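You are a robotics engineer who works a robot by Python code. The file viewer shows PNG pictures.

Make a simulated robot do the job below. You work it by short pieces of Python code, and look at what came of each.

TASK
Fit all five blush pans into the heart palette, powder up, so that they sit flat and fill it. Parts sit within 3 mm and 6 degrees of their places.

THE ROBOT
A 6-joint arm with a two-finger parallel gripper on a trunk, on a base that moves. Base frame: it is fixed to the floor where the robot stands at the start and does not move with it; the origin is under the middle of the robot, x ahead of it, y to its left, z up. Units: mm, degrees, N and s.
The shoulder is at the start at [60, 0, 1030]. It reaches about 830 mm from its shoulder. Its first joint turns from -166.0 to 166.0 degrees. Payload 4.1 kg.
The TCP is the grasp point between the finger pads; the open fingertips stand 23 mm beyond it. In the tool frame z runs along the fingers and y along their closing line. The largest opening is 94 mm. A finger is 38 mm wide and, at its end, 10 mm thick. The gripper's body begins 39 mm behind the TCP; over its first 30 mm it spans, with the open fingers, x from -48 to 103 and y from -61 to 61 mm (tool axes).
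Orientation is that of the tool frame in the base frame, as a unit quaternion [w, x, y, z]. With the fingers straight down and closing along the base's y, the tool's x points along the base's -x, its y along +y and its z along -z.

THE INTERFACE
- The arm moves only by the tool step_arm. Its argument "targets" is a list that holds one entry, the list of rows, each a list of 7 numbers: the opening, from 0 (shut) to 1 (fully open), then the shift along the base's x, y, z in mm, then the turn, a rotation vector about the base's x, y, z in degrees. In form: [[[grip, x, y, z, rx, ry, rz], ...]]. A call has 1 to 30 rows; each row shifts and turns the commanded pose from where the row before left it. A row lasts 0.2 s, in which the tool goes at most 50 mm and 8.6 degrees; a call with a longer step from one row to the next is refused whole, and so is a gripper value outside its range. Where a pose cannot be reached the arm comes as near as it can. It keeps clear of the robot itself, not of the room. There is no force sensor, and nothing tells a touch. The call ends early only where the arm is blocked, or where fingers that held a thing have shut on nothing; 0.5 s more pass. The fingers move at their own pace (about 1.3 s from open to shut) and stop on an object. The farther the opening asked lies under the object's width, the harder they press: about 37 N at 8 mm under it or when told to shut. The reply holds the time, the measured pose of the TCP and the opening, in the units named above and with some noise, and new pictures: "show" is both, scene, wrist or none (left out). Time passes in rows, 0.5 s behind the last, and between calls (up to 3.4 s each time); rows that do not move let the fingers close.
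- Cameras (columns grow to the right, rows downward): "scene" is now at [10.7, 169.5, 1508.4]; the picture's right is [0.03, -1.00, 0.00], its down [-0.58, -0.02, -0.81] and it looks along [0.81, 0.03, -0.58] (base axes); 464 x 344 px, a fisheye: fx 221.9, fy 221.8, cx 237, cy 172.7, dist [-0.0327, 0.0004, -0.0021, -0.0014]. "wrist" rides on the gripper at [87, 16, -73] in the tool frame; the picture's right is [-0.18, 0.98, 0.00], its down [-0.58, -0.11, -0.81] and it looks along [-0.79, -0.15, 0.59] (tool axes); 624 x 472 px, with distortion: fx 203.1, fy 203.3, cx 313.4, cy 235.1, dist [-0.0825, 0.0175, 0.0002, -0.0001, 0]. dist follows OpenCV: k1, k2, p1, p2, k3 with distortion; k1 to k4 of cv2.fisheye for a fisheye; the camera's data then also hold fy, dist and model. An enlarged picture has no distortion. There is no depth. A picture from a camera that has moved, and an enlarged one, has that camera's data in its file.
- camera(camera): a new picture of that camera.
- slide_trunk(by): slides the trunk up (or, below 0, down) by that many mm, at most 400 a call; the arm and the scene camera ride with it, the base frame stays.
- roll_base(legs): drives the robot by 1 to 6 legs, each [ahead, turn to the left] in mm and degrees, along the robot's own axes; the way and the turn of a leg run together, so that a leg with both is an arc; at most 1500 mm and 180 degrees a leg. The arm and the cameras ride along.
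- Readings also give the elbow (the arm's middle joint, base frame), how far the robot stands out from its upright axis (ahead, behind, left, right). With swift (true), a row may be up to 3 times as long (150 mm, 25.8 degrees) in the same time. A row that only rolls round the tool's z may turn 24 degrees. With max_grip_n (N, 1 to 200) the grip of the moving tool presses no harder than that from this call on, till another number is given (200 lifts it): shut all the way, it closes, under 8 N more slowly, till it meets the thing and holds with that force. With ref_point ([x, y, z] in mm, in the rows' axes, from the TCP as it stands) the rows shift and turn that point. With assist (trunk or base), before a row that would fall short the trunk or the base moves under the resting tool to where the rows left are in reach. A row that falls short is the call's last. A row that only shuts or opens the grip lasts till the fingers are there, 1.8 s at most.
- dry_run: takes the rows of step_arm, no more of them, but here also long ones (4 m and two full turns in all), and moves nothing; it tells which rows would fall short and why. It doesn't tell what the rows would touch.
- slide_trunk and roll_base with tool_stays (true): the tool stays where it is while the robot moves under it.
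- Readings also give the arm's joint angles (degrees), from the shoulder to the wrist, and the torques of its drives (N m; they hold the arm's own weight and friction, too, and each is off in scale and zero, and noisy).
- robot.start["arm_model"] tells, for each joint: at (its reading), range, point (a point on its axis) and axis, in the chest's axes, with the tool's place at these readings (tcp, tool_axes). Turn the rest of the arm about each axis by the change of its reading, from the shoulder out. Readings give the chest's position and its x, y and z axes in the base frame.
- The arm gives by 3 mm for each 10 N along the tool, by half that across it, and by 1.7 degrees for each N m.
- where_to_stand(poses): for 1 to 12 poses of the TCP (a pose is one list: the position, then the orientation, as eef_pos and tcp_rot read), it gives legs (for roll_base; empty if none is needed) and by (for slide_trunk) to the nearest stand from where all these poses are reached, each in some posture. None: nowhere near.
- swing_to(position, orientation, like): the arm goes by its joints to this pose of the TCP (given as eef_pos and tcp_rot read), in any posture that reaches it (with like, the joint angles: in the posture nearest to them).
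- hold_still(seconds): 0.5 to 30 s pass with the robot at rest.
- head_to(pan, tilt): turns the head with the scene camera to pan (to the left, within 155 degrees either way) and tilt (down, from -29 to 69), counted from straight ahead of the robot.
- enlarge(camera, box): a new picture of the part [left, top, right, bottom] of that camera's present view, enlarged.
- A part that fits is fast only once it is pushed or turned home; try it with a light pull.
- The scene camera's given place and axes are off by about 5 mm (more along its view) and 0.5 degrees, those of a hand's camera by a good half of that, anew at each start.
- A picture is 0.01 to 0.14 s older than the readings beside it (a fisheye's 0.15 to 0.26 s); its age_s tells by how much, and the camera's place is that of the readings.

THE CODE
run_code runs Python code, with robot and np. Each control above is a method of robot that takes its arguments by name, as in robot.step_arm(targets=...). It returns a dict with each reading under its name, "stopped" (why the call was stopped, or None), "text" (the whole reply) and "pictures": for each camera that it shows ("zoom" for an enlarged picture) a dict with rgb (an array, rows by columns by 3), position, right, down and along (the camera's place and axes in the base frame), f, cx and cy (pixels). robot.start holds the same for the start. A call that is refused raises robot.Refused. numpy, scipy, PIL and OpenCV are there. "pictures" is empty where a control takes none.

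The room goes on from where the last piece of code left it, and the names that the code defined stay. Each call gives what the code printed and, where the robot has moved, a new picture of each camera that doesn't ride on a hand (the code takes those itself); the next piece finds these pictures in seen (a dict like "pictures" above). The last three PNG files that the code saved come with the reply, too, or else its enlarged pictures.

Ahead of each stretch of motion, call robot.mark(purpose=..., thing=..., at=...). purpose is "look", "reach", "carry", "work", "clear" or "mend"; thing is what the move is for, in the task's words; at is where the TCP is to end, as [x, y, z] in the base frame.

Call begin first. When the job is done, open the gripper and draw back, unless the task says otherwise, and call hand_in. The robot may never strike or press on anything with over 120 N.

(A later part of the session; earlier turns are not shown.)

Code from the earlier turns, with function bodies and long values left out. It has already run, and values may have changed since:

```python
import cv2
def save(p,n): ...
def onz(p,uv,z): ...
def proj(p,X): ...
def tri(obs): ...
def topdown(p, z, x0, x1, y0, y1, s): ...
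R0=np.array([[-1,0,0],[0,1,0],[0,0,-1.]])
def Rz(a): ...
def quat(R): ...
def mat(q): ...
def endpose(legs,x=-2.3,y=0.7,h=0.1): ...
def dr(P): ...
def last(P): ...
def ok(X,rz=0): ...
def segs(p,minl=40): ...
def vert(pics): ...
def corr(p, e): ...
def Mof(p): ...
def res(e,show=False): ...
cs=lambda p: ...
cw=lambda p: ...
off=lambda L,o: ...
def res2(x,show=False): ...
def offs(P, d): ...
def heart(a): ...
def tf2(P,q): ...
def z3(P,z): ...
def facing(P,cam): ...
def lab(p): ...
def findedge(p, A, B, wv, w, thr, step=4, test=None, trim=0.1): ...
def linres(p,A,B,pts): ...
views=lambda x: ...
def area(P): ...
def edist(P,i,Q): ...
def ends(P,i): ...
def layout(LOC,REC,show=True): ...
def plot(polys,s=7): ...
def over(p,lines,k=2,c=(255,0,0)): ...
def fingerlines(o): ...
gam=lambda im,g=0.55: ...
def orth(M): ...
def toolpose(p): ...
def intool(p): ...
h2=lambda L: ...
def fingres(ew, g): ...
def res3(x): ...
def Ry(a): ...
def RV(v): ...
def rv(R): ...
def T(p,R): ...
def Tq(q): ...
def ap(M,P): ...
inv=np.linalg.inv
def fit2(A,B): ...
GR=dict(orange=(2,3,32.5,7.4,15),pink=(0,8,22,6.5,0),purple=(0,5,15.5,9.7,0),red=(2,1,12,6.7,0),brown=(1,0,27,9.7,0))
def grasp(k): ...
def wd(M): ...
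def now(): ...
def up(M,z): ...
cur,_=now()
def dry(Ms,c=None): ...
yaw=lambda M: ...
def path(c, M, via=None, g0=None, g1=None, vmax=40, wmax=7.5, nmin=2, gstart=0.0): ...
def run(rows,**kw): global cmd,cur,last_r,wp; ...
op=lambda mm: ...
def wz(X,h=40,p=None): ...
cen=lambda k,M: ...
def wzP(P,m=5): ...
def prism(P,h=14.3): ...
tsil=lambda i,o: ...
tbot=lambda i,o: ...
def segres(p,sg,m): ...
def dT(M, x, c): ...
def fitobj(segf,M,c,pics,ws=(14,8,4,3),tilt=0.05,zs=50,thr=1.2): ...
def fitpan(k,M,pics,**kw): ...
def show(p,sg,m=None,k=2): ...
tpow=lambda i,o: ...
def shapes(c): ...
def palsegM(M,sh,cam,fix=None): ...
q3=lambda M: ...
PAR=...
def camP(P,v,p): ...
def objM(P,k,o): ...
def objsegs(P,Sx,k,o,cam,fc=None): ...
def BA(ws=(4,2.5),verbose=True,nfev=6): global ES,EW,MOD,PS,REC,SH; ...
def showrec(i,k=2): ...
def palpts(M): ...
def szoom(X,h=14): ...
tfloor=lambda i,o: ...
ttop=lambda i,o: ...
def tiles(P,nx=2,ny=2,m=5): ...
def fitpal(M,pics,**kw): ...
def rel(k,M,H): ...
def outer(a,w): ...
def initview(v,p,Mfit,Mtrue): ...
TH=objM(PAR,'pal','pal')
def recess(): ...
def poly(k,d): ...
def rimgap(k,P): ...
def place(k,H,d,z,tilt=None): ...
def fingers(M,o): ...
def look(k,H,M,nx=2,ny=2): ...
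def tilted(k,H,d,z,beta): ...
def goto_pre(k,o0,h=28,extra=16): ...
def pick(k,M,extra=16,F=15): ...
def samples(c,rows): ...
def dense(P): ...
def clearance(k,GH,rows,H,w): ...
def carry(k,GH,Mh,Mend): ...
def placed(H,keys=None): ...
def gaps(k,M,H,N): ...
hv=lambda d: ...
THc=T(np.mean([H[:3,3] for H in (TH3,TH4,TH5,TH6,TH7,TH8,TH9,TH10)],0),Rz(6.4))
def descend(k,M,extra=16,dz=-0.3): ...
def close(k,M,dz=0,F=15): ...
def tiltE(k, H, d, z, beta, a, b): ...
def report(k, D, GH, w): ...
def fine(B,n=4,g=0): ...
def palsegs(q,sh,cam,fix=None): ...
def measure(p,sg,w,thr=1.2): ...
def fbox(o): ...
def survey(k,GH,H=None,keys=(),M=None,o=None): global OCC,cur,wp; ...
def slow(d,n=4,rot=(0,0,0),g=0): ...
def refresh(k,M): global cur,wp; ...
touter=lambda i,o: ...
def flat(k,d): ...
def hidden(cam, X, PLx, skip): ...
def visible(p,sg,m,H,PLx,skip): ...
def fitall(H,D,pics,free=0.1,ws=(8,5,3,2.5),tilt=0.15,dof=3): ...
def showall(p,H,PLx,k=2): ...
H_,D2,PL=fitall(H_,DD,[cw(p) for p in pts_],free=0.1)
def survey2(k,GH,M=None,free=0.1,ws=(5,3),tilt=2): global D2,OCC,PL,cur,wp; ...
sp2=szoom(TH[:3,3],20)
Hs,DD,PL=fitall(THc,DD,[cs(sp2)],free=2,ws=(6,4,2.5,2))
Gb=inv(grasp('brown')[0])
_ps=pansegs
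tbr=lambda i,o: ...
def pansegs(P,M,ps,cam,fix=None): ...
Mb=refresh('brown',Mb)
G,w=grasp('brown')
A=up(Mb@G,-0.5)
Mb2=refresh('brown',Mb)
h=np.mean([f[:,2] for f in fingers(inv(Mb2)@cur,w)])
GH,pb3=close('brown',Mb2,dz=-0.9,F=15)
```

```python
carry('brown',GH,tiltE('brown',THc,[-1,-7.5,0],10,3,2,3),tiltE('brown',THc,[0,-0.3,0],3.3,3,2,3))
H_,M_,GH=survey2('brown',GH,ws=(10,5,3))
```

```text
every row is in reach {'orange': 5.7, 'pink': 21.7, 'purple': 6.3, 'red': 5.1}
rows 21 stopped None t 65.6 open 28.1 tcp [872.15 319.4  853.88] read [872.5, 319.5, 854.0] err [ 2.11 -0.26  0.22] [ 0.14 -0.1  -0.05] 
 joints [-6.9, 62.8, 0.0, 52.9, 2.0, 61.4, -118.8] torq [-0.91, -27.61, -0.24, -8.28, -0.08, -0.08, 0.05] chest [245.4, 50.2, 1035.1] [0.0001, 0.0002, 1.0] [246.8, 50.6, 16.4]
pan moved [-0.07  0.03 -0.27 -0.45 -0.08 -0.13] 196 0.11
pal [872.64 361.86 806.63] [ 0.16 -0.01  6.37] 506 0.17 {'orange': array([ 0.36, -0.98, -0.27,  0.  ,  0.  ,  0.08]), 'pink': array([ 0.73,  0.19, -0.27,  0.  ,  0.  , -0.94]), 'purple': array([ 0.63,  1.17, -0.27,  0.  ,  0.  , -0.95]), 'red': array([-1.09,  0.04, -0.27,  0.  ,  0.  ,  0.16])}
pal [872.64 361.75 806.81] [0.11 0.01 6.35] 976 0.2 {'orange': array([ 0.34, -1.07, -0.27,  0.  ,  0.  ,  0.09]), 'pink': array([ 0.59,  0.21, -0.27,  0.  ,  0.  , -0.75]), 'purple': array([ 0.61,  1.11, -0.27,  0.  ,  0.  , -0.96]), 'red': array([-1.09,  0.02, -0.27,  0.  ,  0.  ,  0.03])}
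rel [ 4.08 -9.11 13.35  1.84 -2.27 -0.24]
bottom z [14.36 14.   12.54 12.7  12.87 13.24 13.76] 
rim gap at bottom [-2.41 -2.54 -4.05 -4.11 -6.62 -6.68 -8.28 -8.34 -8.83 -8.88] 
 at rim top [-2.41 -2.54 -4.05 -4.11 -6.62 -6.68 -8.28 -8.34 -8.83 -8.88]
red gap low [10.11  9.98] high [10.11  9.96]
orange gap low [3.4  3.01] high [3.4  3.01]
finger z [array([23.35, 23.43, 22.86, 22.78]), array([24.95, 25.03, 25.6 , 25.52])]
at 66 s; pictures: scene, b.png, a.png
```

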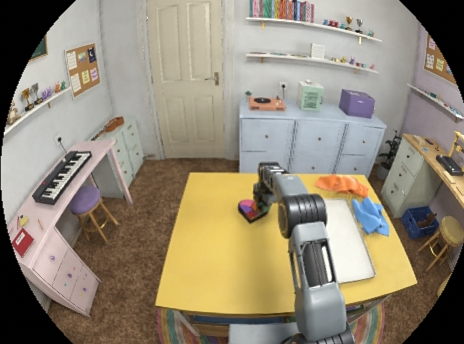

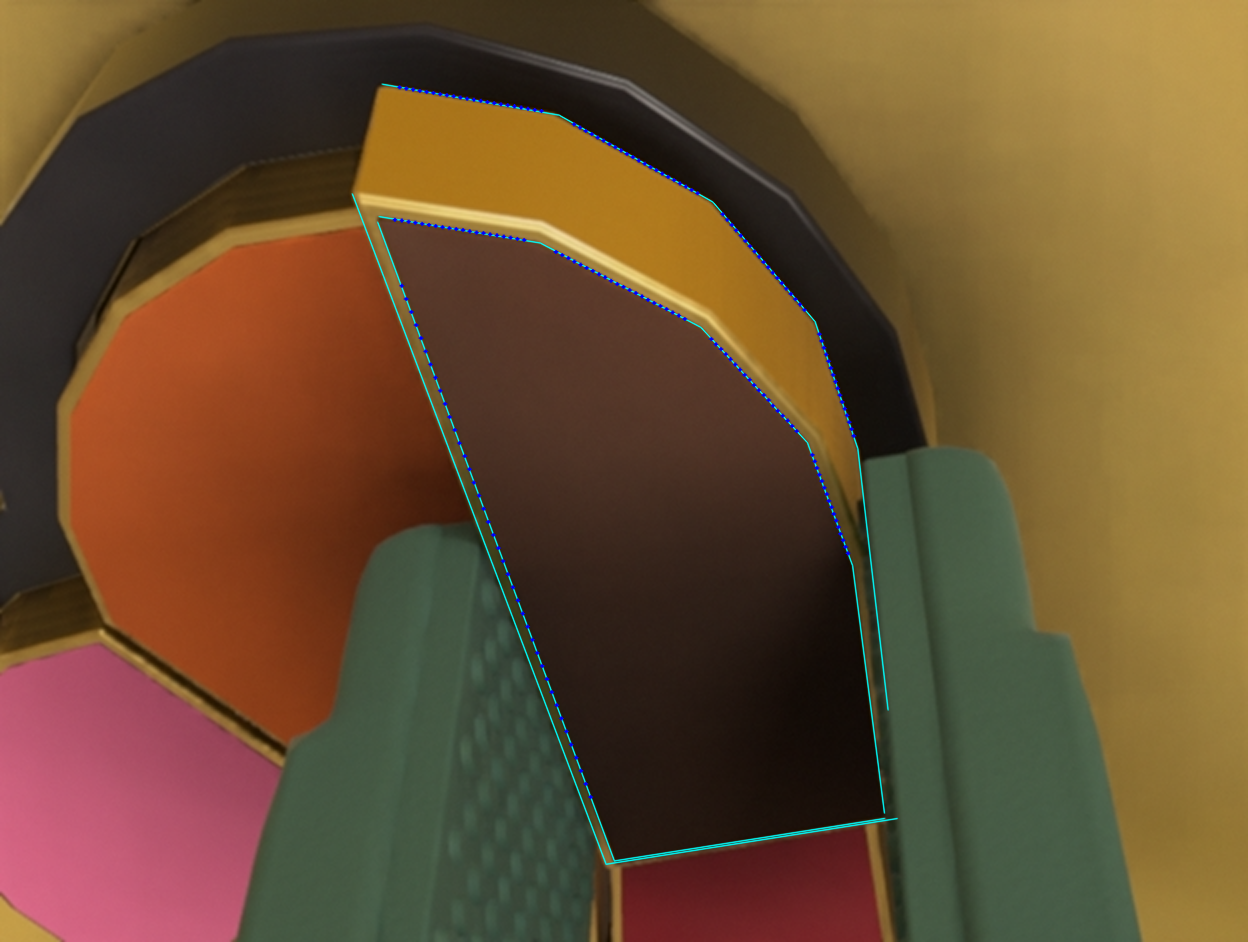

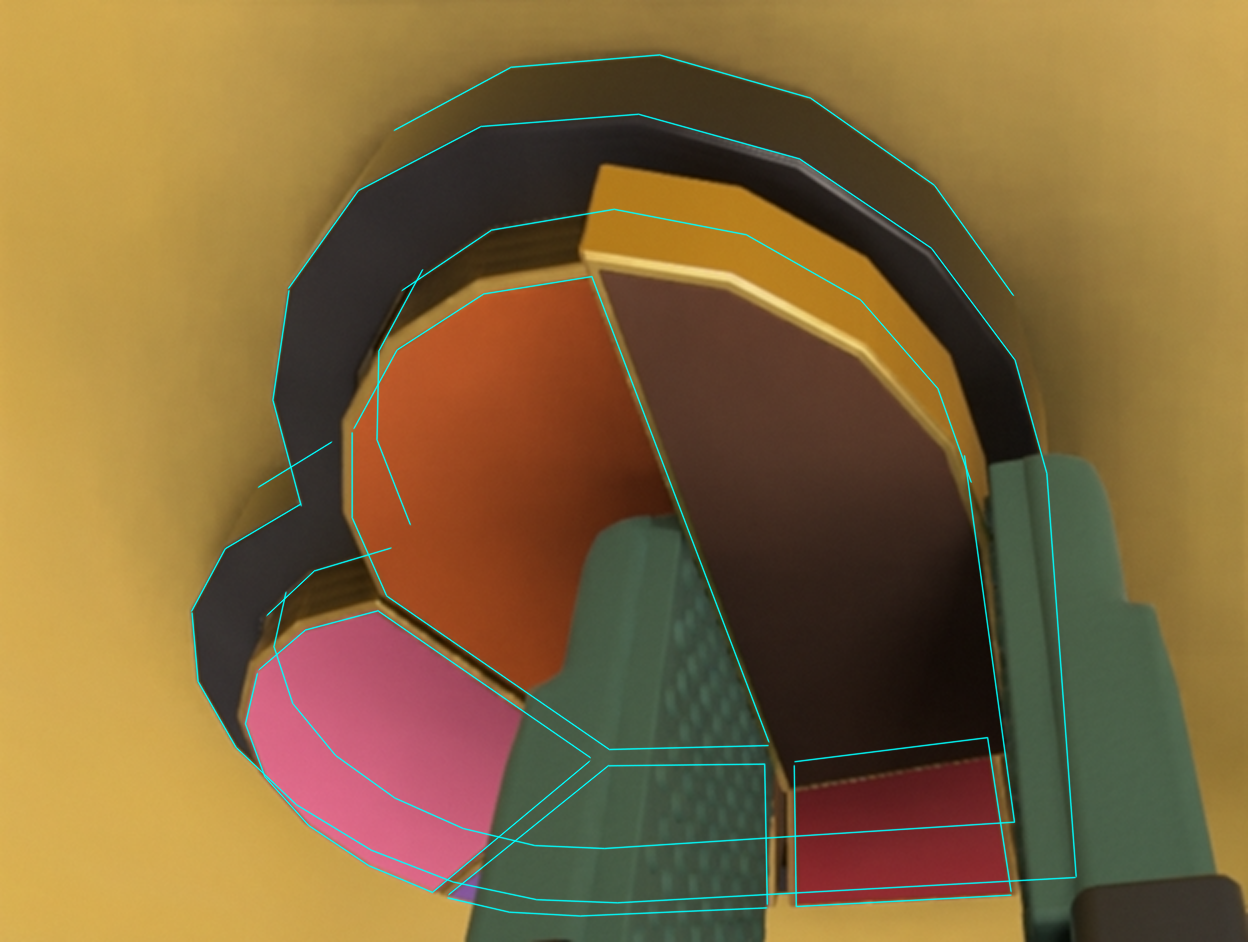

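```python
r=run(slow([-3.6,7.6,-5.0],6,rot=(0,0,0.3)))
H_,M_,GH=survey2('brown',GH,free=0.4)
```

```text
rows 6 stopped None t 67.3 open 28.1 tcp [865.29 325.91 847.4 ] read [867.1, 325.4, 848.3] err [-0.32 -0.9  -1.26] [ 0.15 -0.19 -0.45] 
 joints [-7.7, 62.7, 0.0, 54.2, 2.0, 60.2, -118.0] torq [-0.51, -27.34, -0.13, -8.29, -0.01, -0.11, 0.03] chest [245.4, 50.2, 1035.1] [0.0, 0.0001, 1.0] [246.8, 50.6, 16.4]
pan moved [-0.03  0.07 -0.08  0.11  0.06  0.03] 196 0.12
pal [871.85 361.49 806.4 ] [ 0.14 -0.07  6.35] 515 0.22 {'orange': array([ 0.36, -0.98, -0.27,  0.  ,  0.  ,  0.08]), 'pink': array([ 0.73,  0.19, -0.27,  0.  ,  0.  , -0.94]), 'purple': array([ 0.63,  1.17, -0.27,  0.  ,  0.  , -0.95]), 'red': array([-1.09,  0.04, -0.27,  0.  ,  0.  ,  0.16])}
pal [871.87 361.35 806.61] [ 0.03 -0.05  6.23] 1005 0.2 {'orange': array([ 0.33, -1.03, -0.27,  0.  ,  0.  ,  0.24]), 'pink': array([ 0.51,  0.42, -0.27,  0.  ,  0.  , -0.38]), 'purple': array([ 0.21,  0.87, -0.27,  0.  ,  0.  , -0.86]), 'red': array([-1.15, -0.  , -0.27,  0.  ,  0.  , -0.02])}
rel [-1.1  -1.51  6.94  2.04 -2.25 -0.19]
bottom z [7.91 7.72 6.19 6.27 6.42 6.77 7.29] 
rim gap at bottom [-0.73 -0.83 -0.8  -0.85 -0.62 -0.67 -0.25 -0.3   0.26  0.21] 
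 at rim top [-0.73 -0.83 -0.8  -0.85 -0.62 -0.67 -0.25 -0.3   0.26  0.21]
red gap low [1.22 1.14] high [1.18 1.09]
orange gap low [1.72 1.2 ] high [2.05 1.54]
finger z [array([16.99, 17.09, 16.5 , 16.41]), array([18.63, 18.73, 19.32, 19.22])]
at 67 s; pictures: scene, b.png, a.png
```

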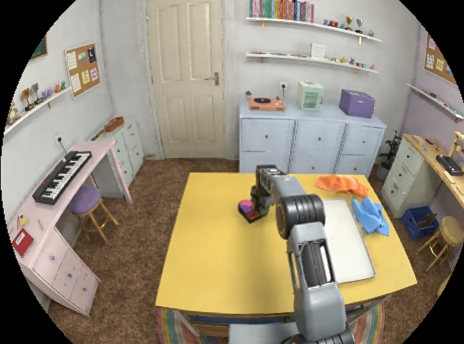

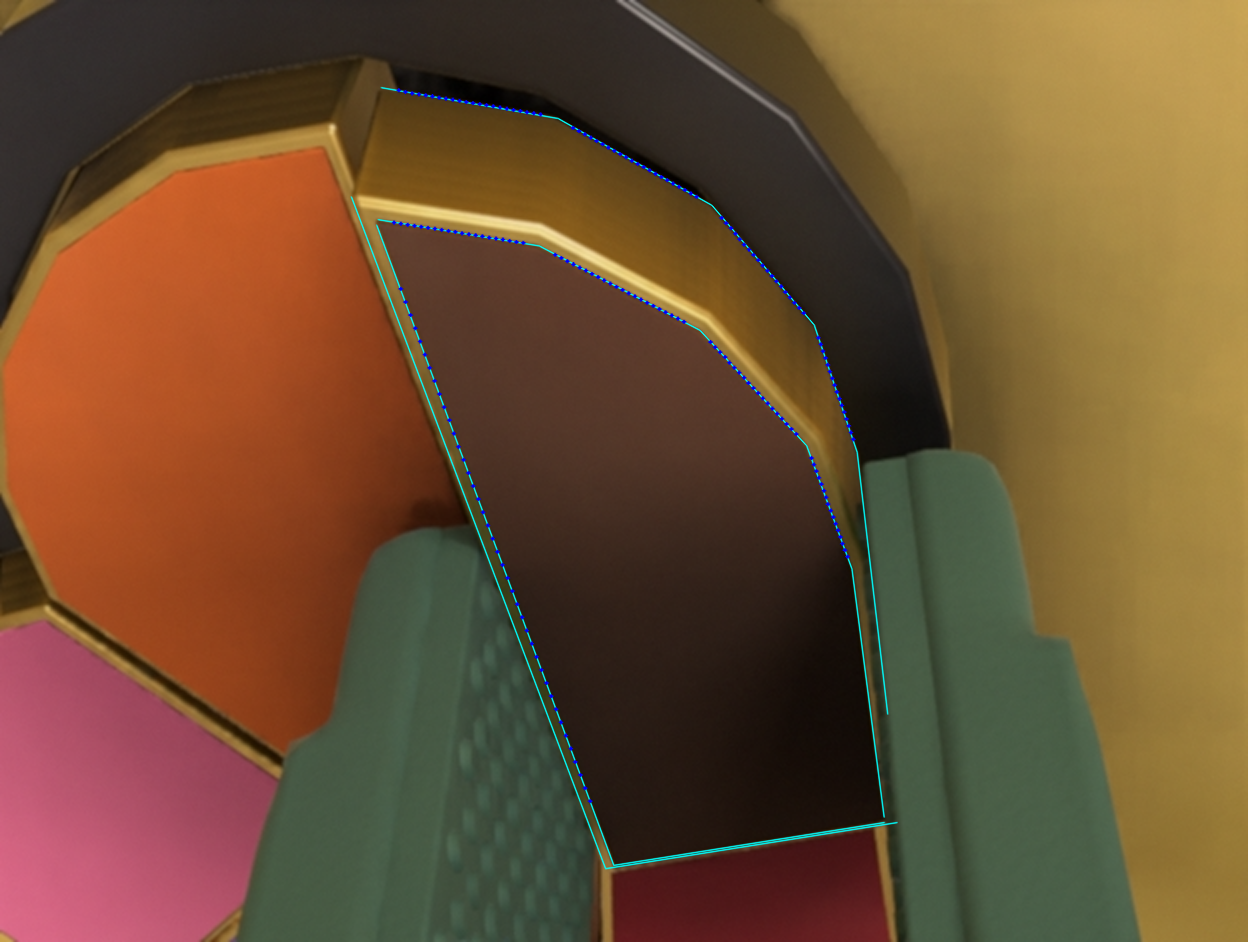

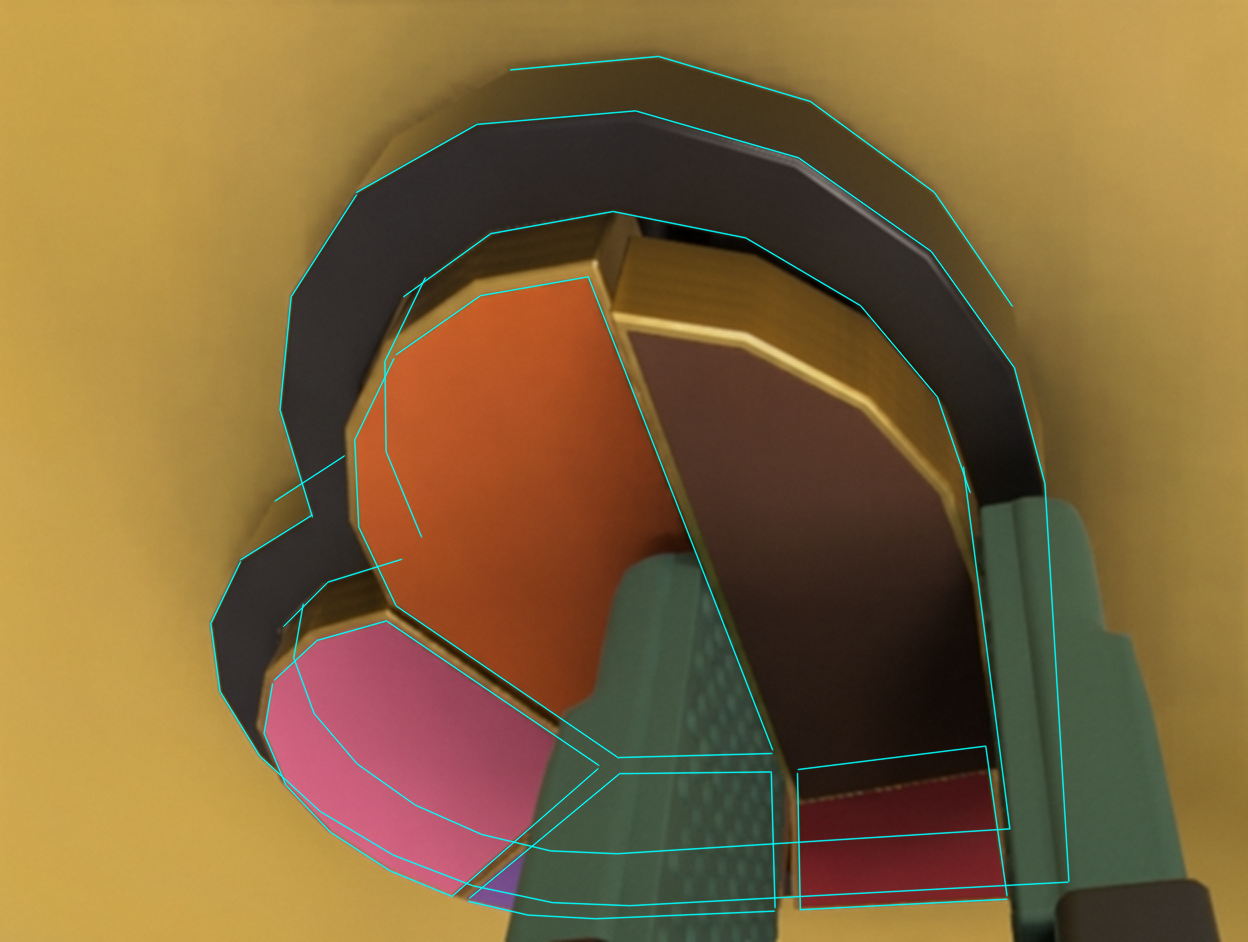

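```python
r=run(slow([1.2,1.4,0.3],3,rot=(0,0,0.25)))
H_,M_,GH=survey2('brown',GH,free=0.4)
```

```text
rows 3 stopped None t 68.2 open 28.1 tcp [867.37 328.74 849.51] read [867.8, 328.9, 848.8] err [0.72 0.41 0.55] [ 0.13 -0.15 -0.15] 
 joints [-7.8, 63.3, 0.0, 53.0, 2.0, 60.9, -118.4] torq [-1.26, -26.76, -0.45, -8.99, -0.07, -0.09, 0.03] chest [245.3, 50.2, 1035.1] [0.0, 0.0001, 1.0] [246.8, 50.6, 16.4]
pan moved [-0.01  0.01 -0.02  0.04  0.02  0.02] 192 0.15
pal [872.11 362.4  807.95] [ 0.02 -0.08  6.42] 538 0.38 {'orange': array([ 0.38, -0.96, -0.27,  0.  ,  0.  ,  0.08]), 'pink': array([ 0.73,  0.19, -0.27,  0.  ,  0.  , -0.94]), 'purple': array([ 0.63,  1.17, -0.27,  0.  ,  0.  , -0.95]), 'red': array([-1.08,  0.04, -0.27,  0.  ,  0.  ,  0.16])}
pal [872.07 362.44 807.85] [ 0.04 -0.07  6.29] 1013 0.19 {'orange': array([ 0.94, -0.01, -0.27,  0.  ,  0.  ,  0.28]), 'pink': array([ 0.5 ,  0.47, -0.27,  0.  ,  0.  , -0.29]), 'purple': array([ 0.16,  0.95, -0.27,  0.  ,  0.  , -0.87]), 'red': array([-1.19,  0.08, -0.27,  0.  ,  0.  , -0.03])}
rel [ 1.    0.14  7.78  2.06 -2.17  0.32]
bottom z [8.7  8.59 7.08 7.13 7.26 7.6  8.1 ] 
rim gap at bottom [1.6  1.77 1.69 1.75 1.52 1.58 1.28 1.34 0.98 1.04] 
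 at rim top [1.6  1.77 1.69 1.75 1.52 1.58 1.28 1.34 0.98 1.04]
red gap low [1.65 1.83] high [1.62 1.79]
orange gap low [-0.02  0.02] high [0.26 0.31]
finger z [array([17.86, 17.98, 17.4 , 17.29]), array([19.47, 19.59, 20.16, 20.05])]
at 68 s; pictures: scene, b.png, a.png
```

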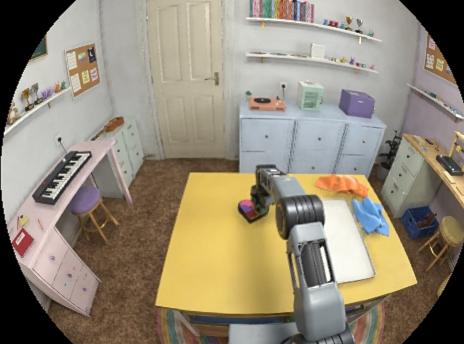

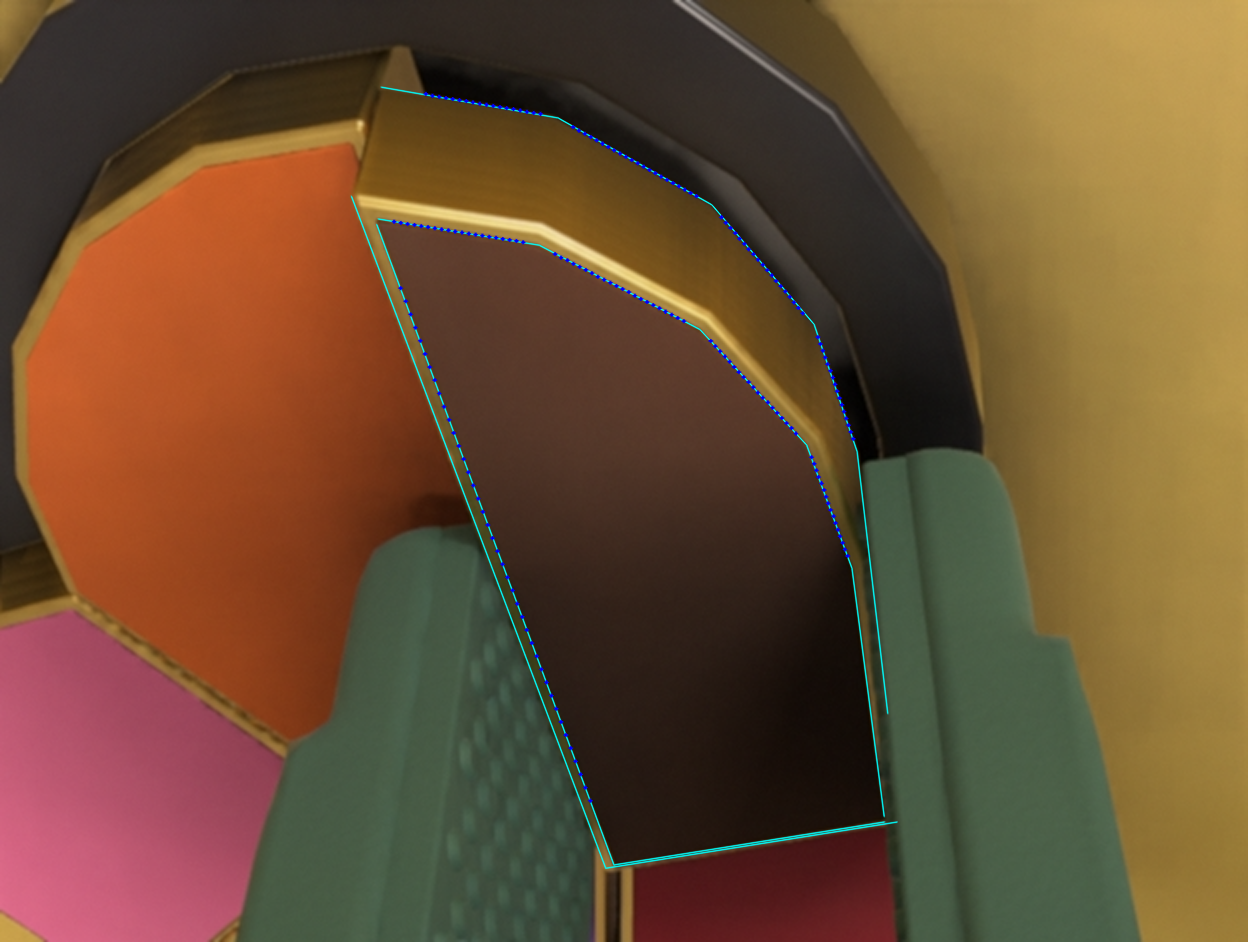

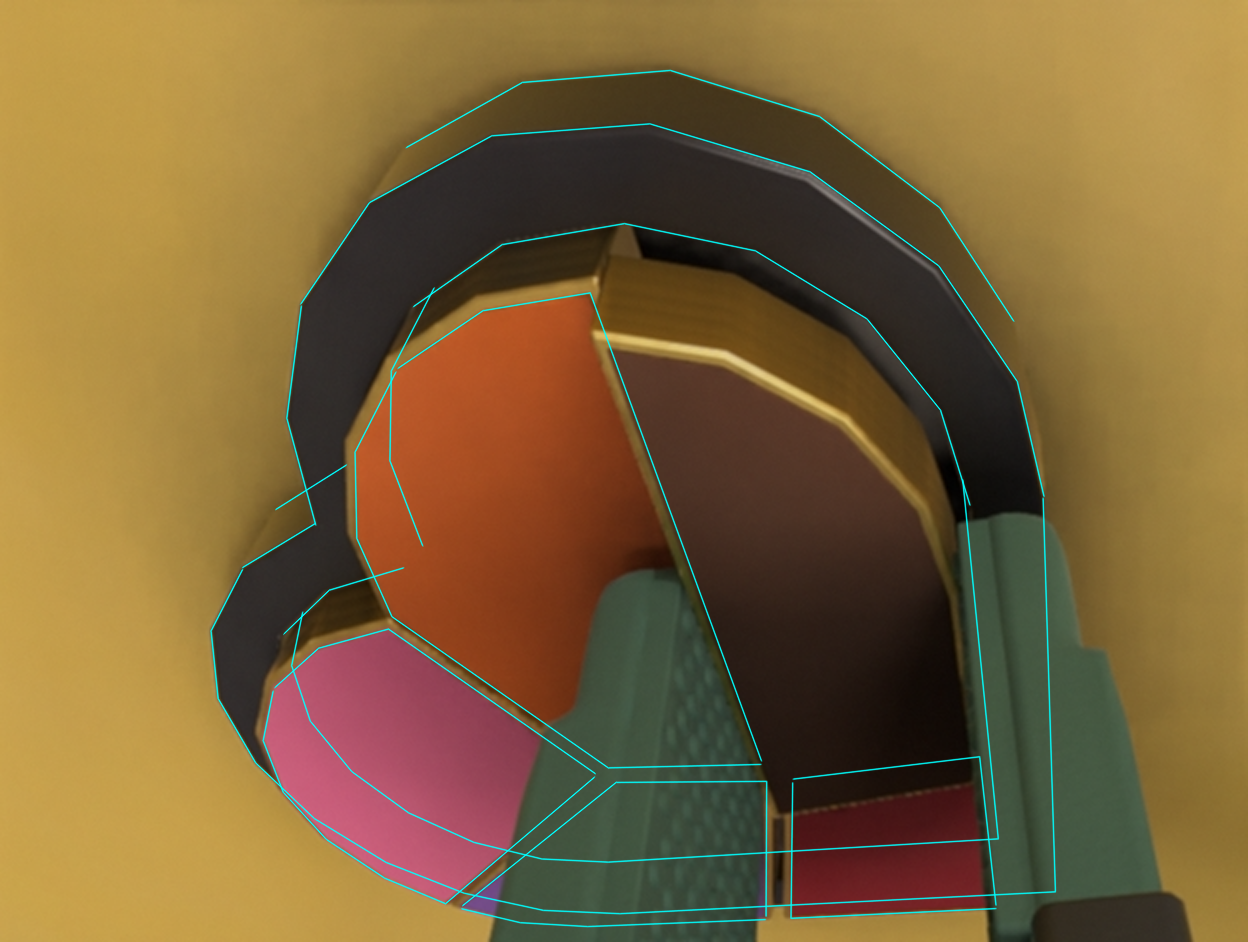

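```python
DD['orange']=D2['orange']
r=run(slow([-0.6,0.05,-4.0],4,rot=(0,0,-0.1)))
H_,M_,GH=survey2('brown',GH,free=0.4,ws=(3,2))
```

```text
rows 4 stopped None t 69.2 open 28.1 tcp [866.55 328.98 845.39] read [867.7, 329.2, 845.0] err [0.5  0.67 0.43] [ 0.13 -0.18 -0.09] 
 joints [-7.8, 63.5, 0.0, 53.4, 2.0, 60.2, -118.4] torq [-0.25, -27.79, -0.13, -7.85, -0.11, -0.18, 0.08] chest [245.4, 50.1, 1035.1] [0.0, 0.0001, 1.0] [246.8, 50.6, 16.4]
pan moved [-0.02  0.07 -0.1   0.1  -0.05 -0.02] 196 0.18
pal [872.38 362.64 808.21] [ 0.06 -0.12  6.35] 543 0.25 {'orange': array([ 0.94, -0.  , -0.27,  0.  ,  0.  ,  0.28]), 'pink': array([ 0.73,  0.19, -0.27,  0.  ,  0.  , -0.94]), 'purple': array([ 0.63,  1.17, -0.27,  0.  ,  0.  , -0.95]), 'red': array([-1.09,  0.03, -0.27,  0.  ,  0.  ,  0.16])}
pal [872.39 362.63 808.21] [-0.   -0.12  6.24] 999 0.19 {'orange': array([ 0.89,  0.06, -0.27,  0.  ,  0.  ,  0.45]), 'pink': array([ 0.5 ,  0.49, -0.27,  0.  ,  0.  , -0.32]), 'purple': array([ 0.14,  0.93, -0.27,  0.  ,  0.  , -0.86]), 'red': array([-1.27,  0.19, -0.27,  0.  ,  0.  , -0.1 ])}
rel [-0.09  0.38  3.17  2.19 -2.21  0.31]
bottom z [4.1  4.07 2.49 2.5  2.62 2.96 3.47] 
rim gap at bottom [1.01 1.18 1.27 1.33 1.48 1.54 1.62 1.68 1.67 1.73] 
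 at rim top [0.86 1.03 1.12 1.19 1.36 1.43 1.54 1.61 1.63 1.7 ]
red gap low [0.78 0.99] high [0.74 0.95]
orange gap low [0.65 0.49] high [1.2  1.04]
finger z [array([13.35, 13.49, 12.91, 12.77]), array([14.97, 15.11, 15.69, 15.55])]
at 69 s; pictures: scene, b.png, a.png
```

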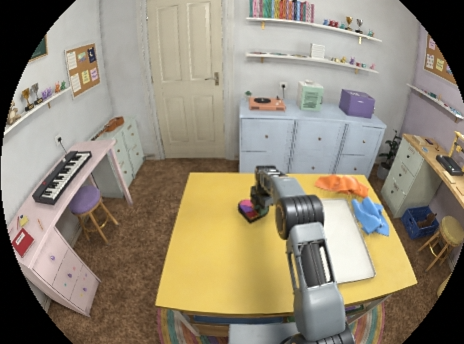

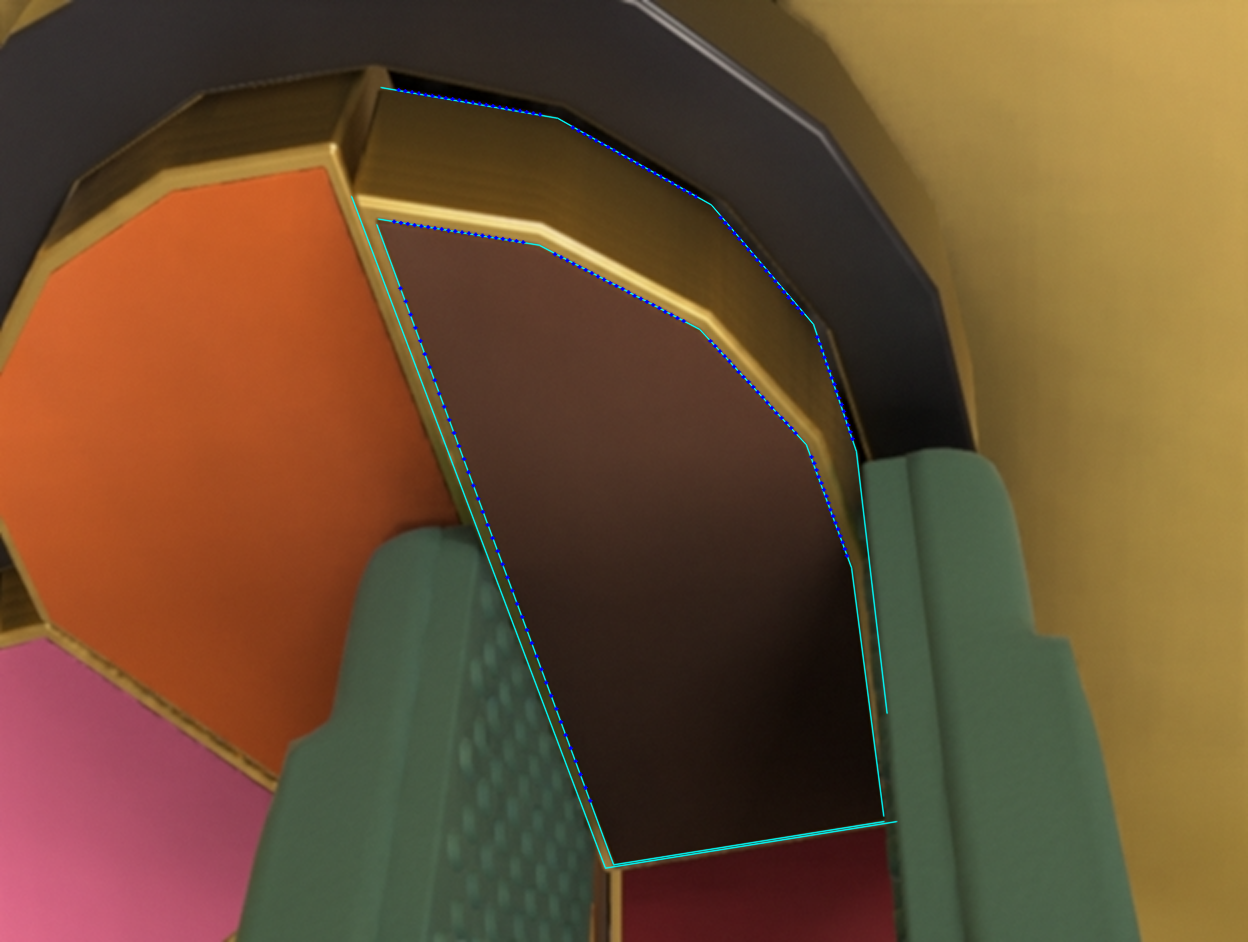

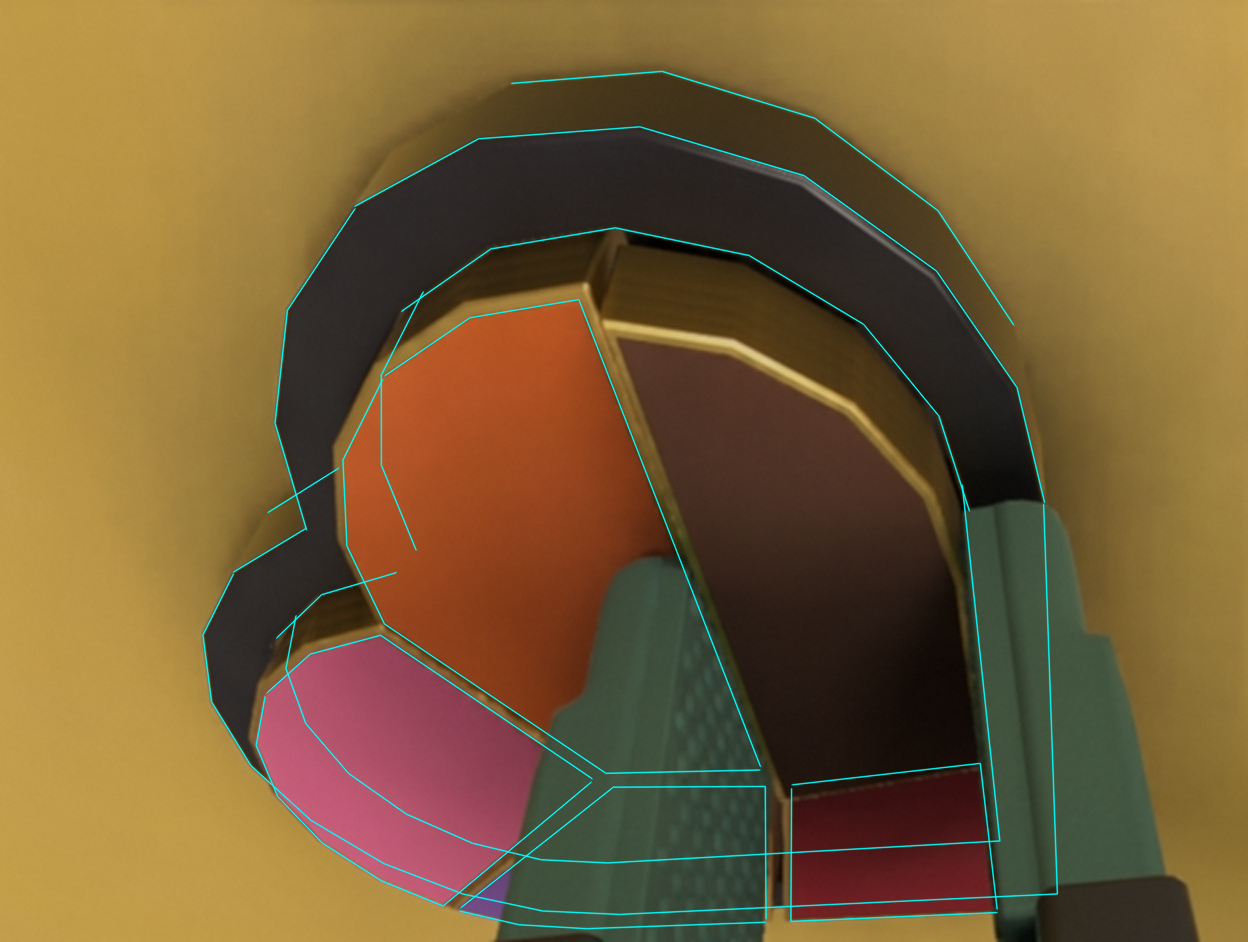

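```python
robot.mark(purpose='clear',thing='brown blush pan',at=[float(v) for v in cur[:3,3]+[0,0,25]])
r=run([[op(37),0,0,0.4,0,0,0],[op(37)]+[0]*6])
DD['brown']=np.array([0,0.2,0.2]); DD['orange']=D2['orange']
OCC=fbox(37)+[ap(cur,[(x,y,z) for x in (27,-27) for y in (50,-50) for z in (-38,-60)])]
pts_=tiles(palpts(THc)); pa=wzP(palpts(THc),6)
H1,D3,_=fitall(THc,DD,[cw(pa)],free=0.2,ws=(12,7,4)); H1,D3,PL=fitall(H1,D3,[cw(p) for p in pts_],free=0.4,dof=6); OCC=[]
save(showall(cw(pa),H1,PL),'a.png')
```

```text
rows 2 stopped None t 70.4 open 37.4 tcp [866.57 329.08 845.47] read [867.7, 329.3, 845.0] err [0.51 0.77 0.11] [ 0.13 -0.19 -0.09] 
 joints [-7.9, 63.5, 0.0, 53.4, 2.0, 60.2, -118.4] torq [-0.49, -27.16, -0.25, -8.41, 0.0, -0.05, 0.0] chest [245.3, 50.1, 1035.1] [0.0, 0.0001, 1.0] [246.8, 50.6, 16.4]
pal [872.35 362.65 808.17] [ 0.02 -0.16  6.29] 785 0.29 {'orange': array([ 0.95,  0.  , -0.27,  0.  ,  0.  ,  0.25]), 'pink': array([ 0.72,  0.35, -0.27,  0.  ,  0.  , -0.79]), 'purple': array([ 0.52,  1.1 , -0.27,  0.  ,  0.  , -0.97]), 'red': array([-1.2 ,  0.34, -0.27,  0.  ,  0.  ,  0.06]), 'brown': array([ 0.  ,  0.11, -0.27,  0.  ,  0.  ,  0.66])}
pal [872.3  362.63 808.38] [ 0.1  -0.03  6.29] 1471 0.18 {'orange': array([ 0.87, -0.09, -0.23, -0.12,  0.11,  0.22]), 'pink': array([ 0.53,  0.36, -0.4 , -0.29,  0.2 , -0.47]), 'purple': array([ 0.46,  1.04, -0.33,  0.03, -0.1 , -0.7 ]), 'red': array([-1.05, -0.26, -0.05, -0.91,  0.  , -0.  ]), 'brown': array([ 0.08,  0.1 , -0.59, -0.21,  0.18,  1.24])}
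at 70 s; pictures: scene, a.png
```

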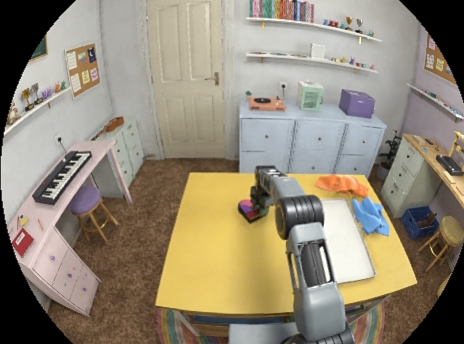

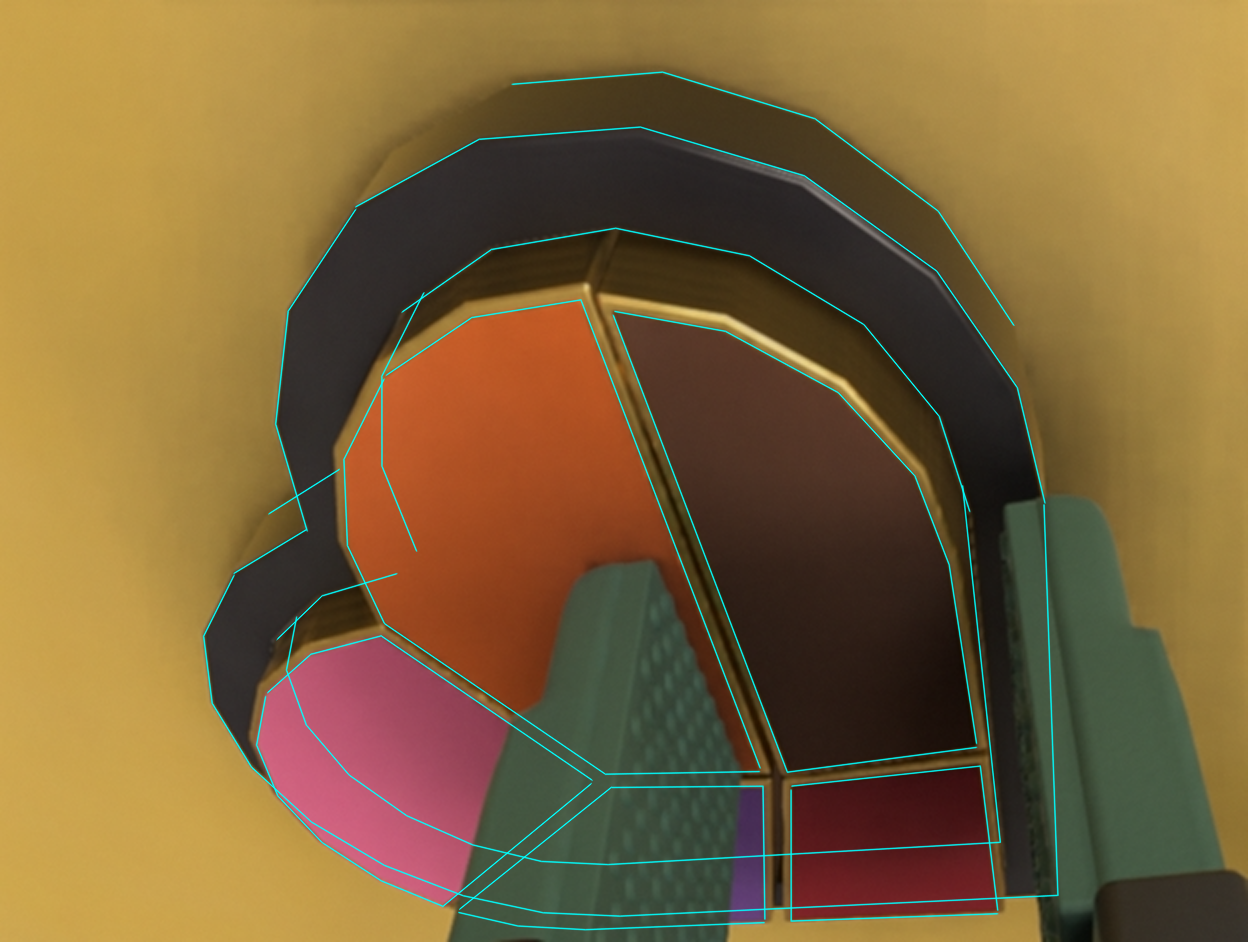

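```python
E=T([830,150,960],Rz(115)@R0)
rows=path(cur,E,via=[cur[:3,3]+[0,0,60],cur[:3,3]+[0,0,100]],g0=op(37),g1=1.0,gstart=0.05)
t=robot.dry_run(targets=[rows])['text']; print(t); assert 'every' in t
robot.mark(purpose='clear',thing='heart palette',at=[830,150,960])
r=run(rows)
sp3=szoom(THc[:3,3],20); pa=wzP(palpts(THc),6); OCC=[]
H1,D4,_=fitall(THc,D3,[cw(pa)],free=0.1,ws=(12,7,4)); H1,D4,PL=fitall(H1,D4,[cw(pa)],free=1,dof=6,ws=(3,2.5))
H2,D5,_=fitall(THc,D3,[cs(sp3)],free=2,ws=(6,4,2.5,2)); print('palette at the start',PAR['pal'])
save(cv2.resize(sp3['rgb'],None,fx=2,fy=2,interpolation=cv2.INTER_CUBIC),'a.png'); save(cv2.resize(pa['rgb'],None,fx=2,fy=2,interpolation=cv2.INTER_CUBIC),'b.png')
```

```text
every row is in reach
rows 9 stopped None t 72.6 open 93.8 tcp [829.84 150.21 958.64] read [829.1, 150.5, 958.3] err [ 0.35  0.98 -1.25] [ 0.22 -0.1  -0.23] 
 joints [7.7, 37.4, 0.0, 80.4, 0.4, 62.3, -106.3] torq [-0.88, -22.09, 0.04, -8.52, -0.14, 0.15, -0.02] chest [245.2, 50.0, 1035.1] [-0.0001, 0.0, 1.0] [246.8, 50.6, 16.4]
pal [872.97 359.86 809.79] [-0.44  0.16  6.33] 506 0.36 {'orange': array([ 0.77,  0.03, -0.27,  0.  ,  0.  ,  0.18]), 'pink': array([ 0.42,  0.4 , -0.27,  0.  ,  0.  , -0.47]), 'purple': array([ 0.48,  1.08, -0.27,  0.  ,  0.  , -0.71]), 'red': array([-0.98, -0.14, -0.27,  0.  ,  0.  ,  0.  ]), 'brown': array([ 0.15,  0.11, -0.27,  0.  ,  0.  ,  1.25])}
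pal [873.49 359.66 809.95] [-0.2   0.07  6.28] 487 0.13 {'orange': array([ 0.2 ,  0.18, -0.21, -0.07,  0.04,  0.24]), 'pink': array([-0.15,  0.49, -0.32, -0.16, -0.11, -0.22]), 'purple': array([ 0.06,  1.63, -0.8 , -0.49, -0.18, -0.62]), 'red': array([-1.42,  0.66, -0.8 , -0.51,  0.1 ,  0.09]), 'brown': array([ 0.32,  0.26,  0.09,  0.47, -1.32,  0.94])}
pal [873.44 360.51 807.67] [ 0.06 -0.01  6.35] 426 0.1 {'orange': array([ 0.9 ,  0.06, -0.27,  0.  ,  0.  ,  0.23]), 'pink': array([ 0.73,  0.3 , -0.27,  0.  ,  0.  , -0.77]), 'purple': array([ 0.61,  1.16, -0.27,  0.  ,  0.  , -0.94]), 'red': array([-1.08,  0.07, -0.27,  0.  ,  0.  ,  0.13]), 'brown': array([ 0.93, -0.28, -0.27,  0.  ,  0.  ,  1.37])}
palette at the start [873.07 360.37   6.44]
at 73 s; pictures: scene, a.png, b.png
```

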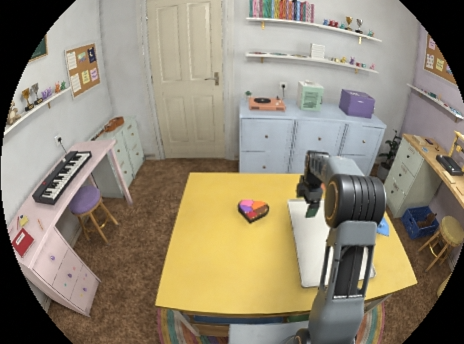

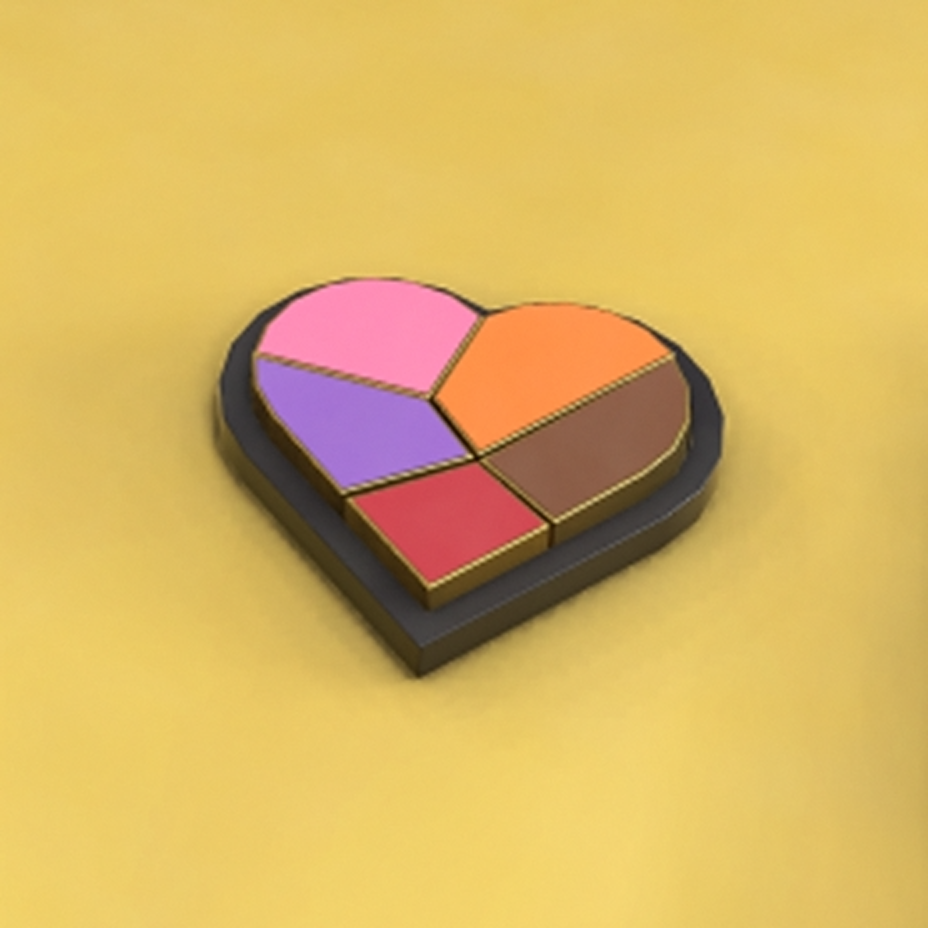

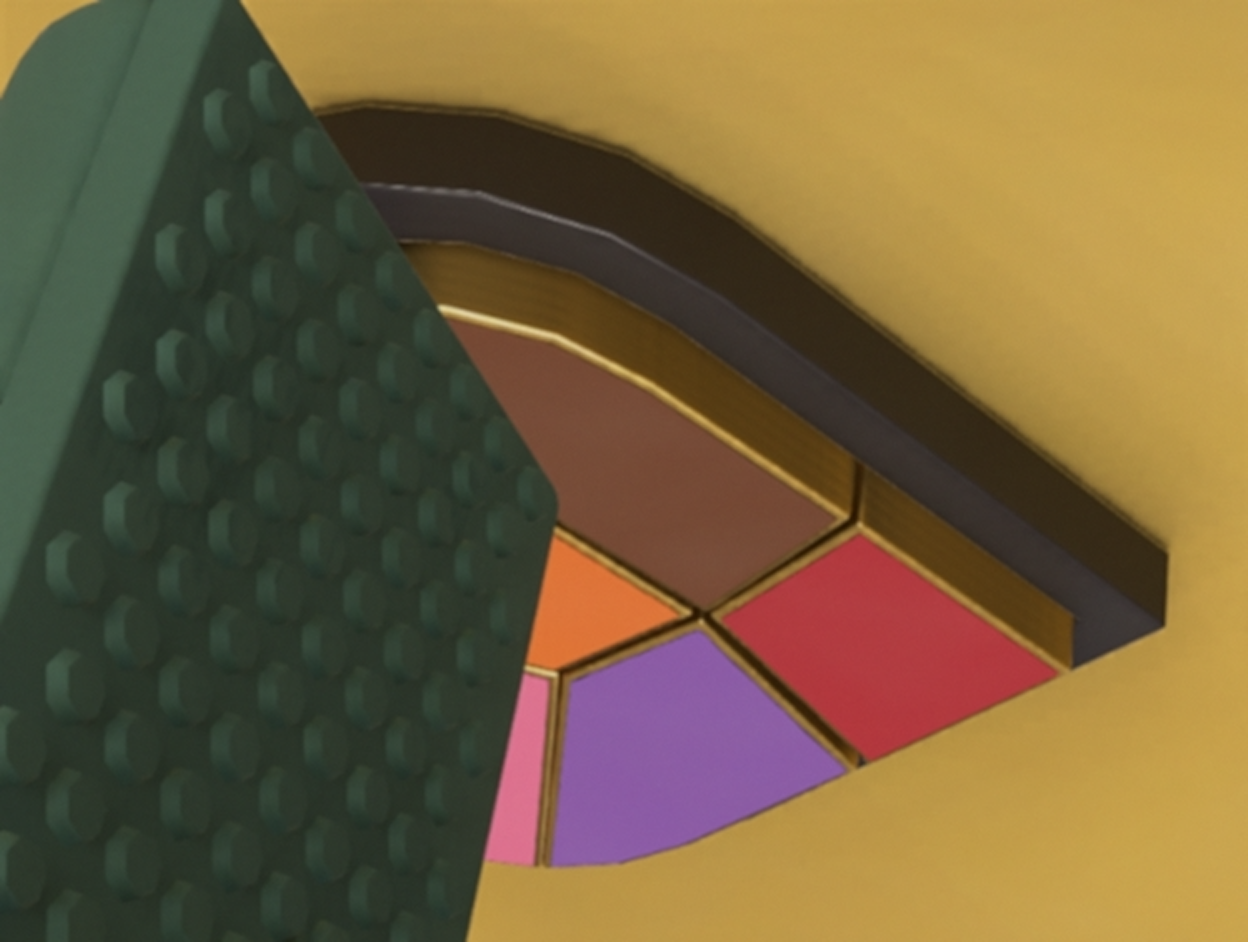

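```python
_pb=pansegs; pansegs=_ps; OCC=[]
H2,D5,PL2=fitall(H2,D5,[cs(sp3)],free=2,ws=(3,2.5,2))
OCC=fbox(94)
H1,D4,PL1=fitall(H1,D5,[cw(pa)],free=0.5,ws=(5,3,2.5),tilt=0.05)
_=fitall(H1,D4,[cw(pa)],free=0.5,ws=(3,2.5),dof=6,tilt=0.05); OCC=[]
print(rimgap('brown',poly('brown',D5['brown'])))
save(showall(cs(sp3),H2,PL2,4)[480:1400,380:1500],'a.png'); save(showall(cw(pa),H1,PL1),'b.png')
```

```text
pal [873.46 360.51 807.64] [ 0.06 -0.01  6.35] 427 0.1 {'orange': array([ 0.91,  0.05, -0.27,  0.  ,  0.  ,  0.24]), 'pink': array([ 0.74,  0.3 , -0.27,  0.  ,  0.  , -0.79]), 'purple': array([ 0.62,  1.17, -0.27,  0.  ,  0.  , -0.95]), 'red': array([-1.08,  0.07, -0.27,  0.  ,  0.  ,  0.15]), 'brown': array([ 0.6 , -0.24, -0.27,  0.  ,  0.  ,  1.33])}
pal [872.74 361.22 808.24] [-0.05  0.03  6.25] 440 0.19 {'orange': array([ 1.09,  0.89, -0.27,  0.  ,  0.  , -0.11]), 'pink': array([ 0.73,  0.49, -0.27,  0.  ,  0.  , -0.33]), 'purple': array([ 0.91,  1.92, -0.27,  0.  ,  0.  , -0.84]), 'red': array([-0.7 ,  0.89, -0.27,  0.  ,  0.  ,  0.2 ]), 'brown': array([ 0.79,  0.85, -0.27,  0.  ,  0.  ,  1.17])}
pal [872.75 360.72 808.7 ] [-0.01  0.02  6.34] 429 0.09 {'orange': array([ 1.11,  0.87, -0.29, -0.  , -0.03, -0.08]), 'pink': array([ 0.72,  0.58, -0.12,  0.04,  0.05, -0.26]), 'purple': array([ 0.93,  1.88, -0.49, -0.42, -0.06, -0.8 ]), 'red': array([-0.7 ,  0.99, -0.46, -0.37,  0.13,  0.12]), 'brown': array([ 0.62,  0.88, -0.47, -0.34,  0.53,  1.33])}
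[0.4  1.12 1.01 1.3  1.07 1.35 1.08 1.37 1.06 1.34]
at 73 s; pictures: a.png, b.png
```

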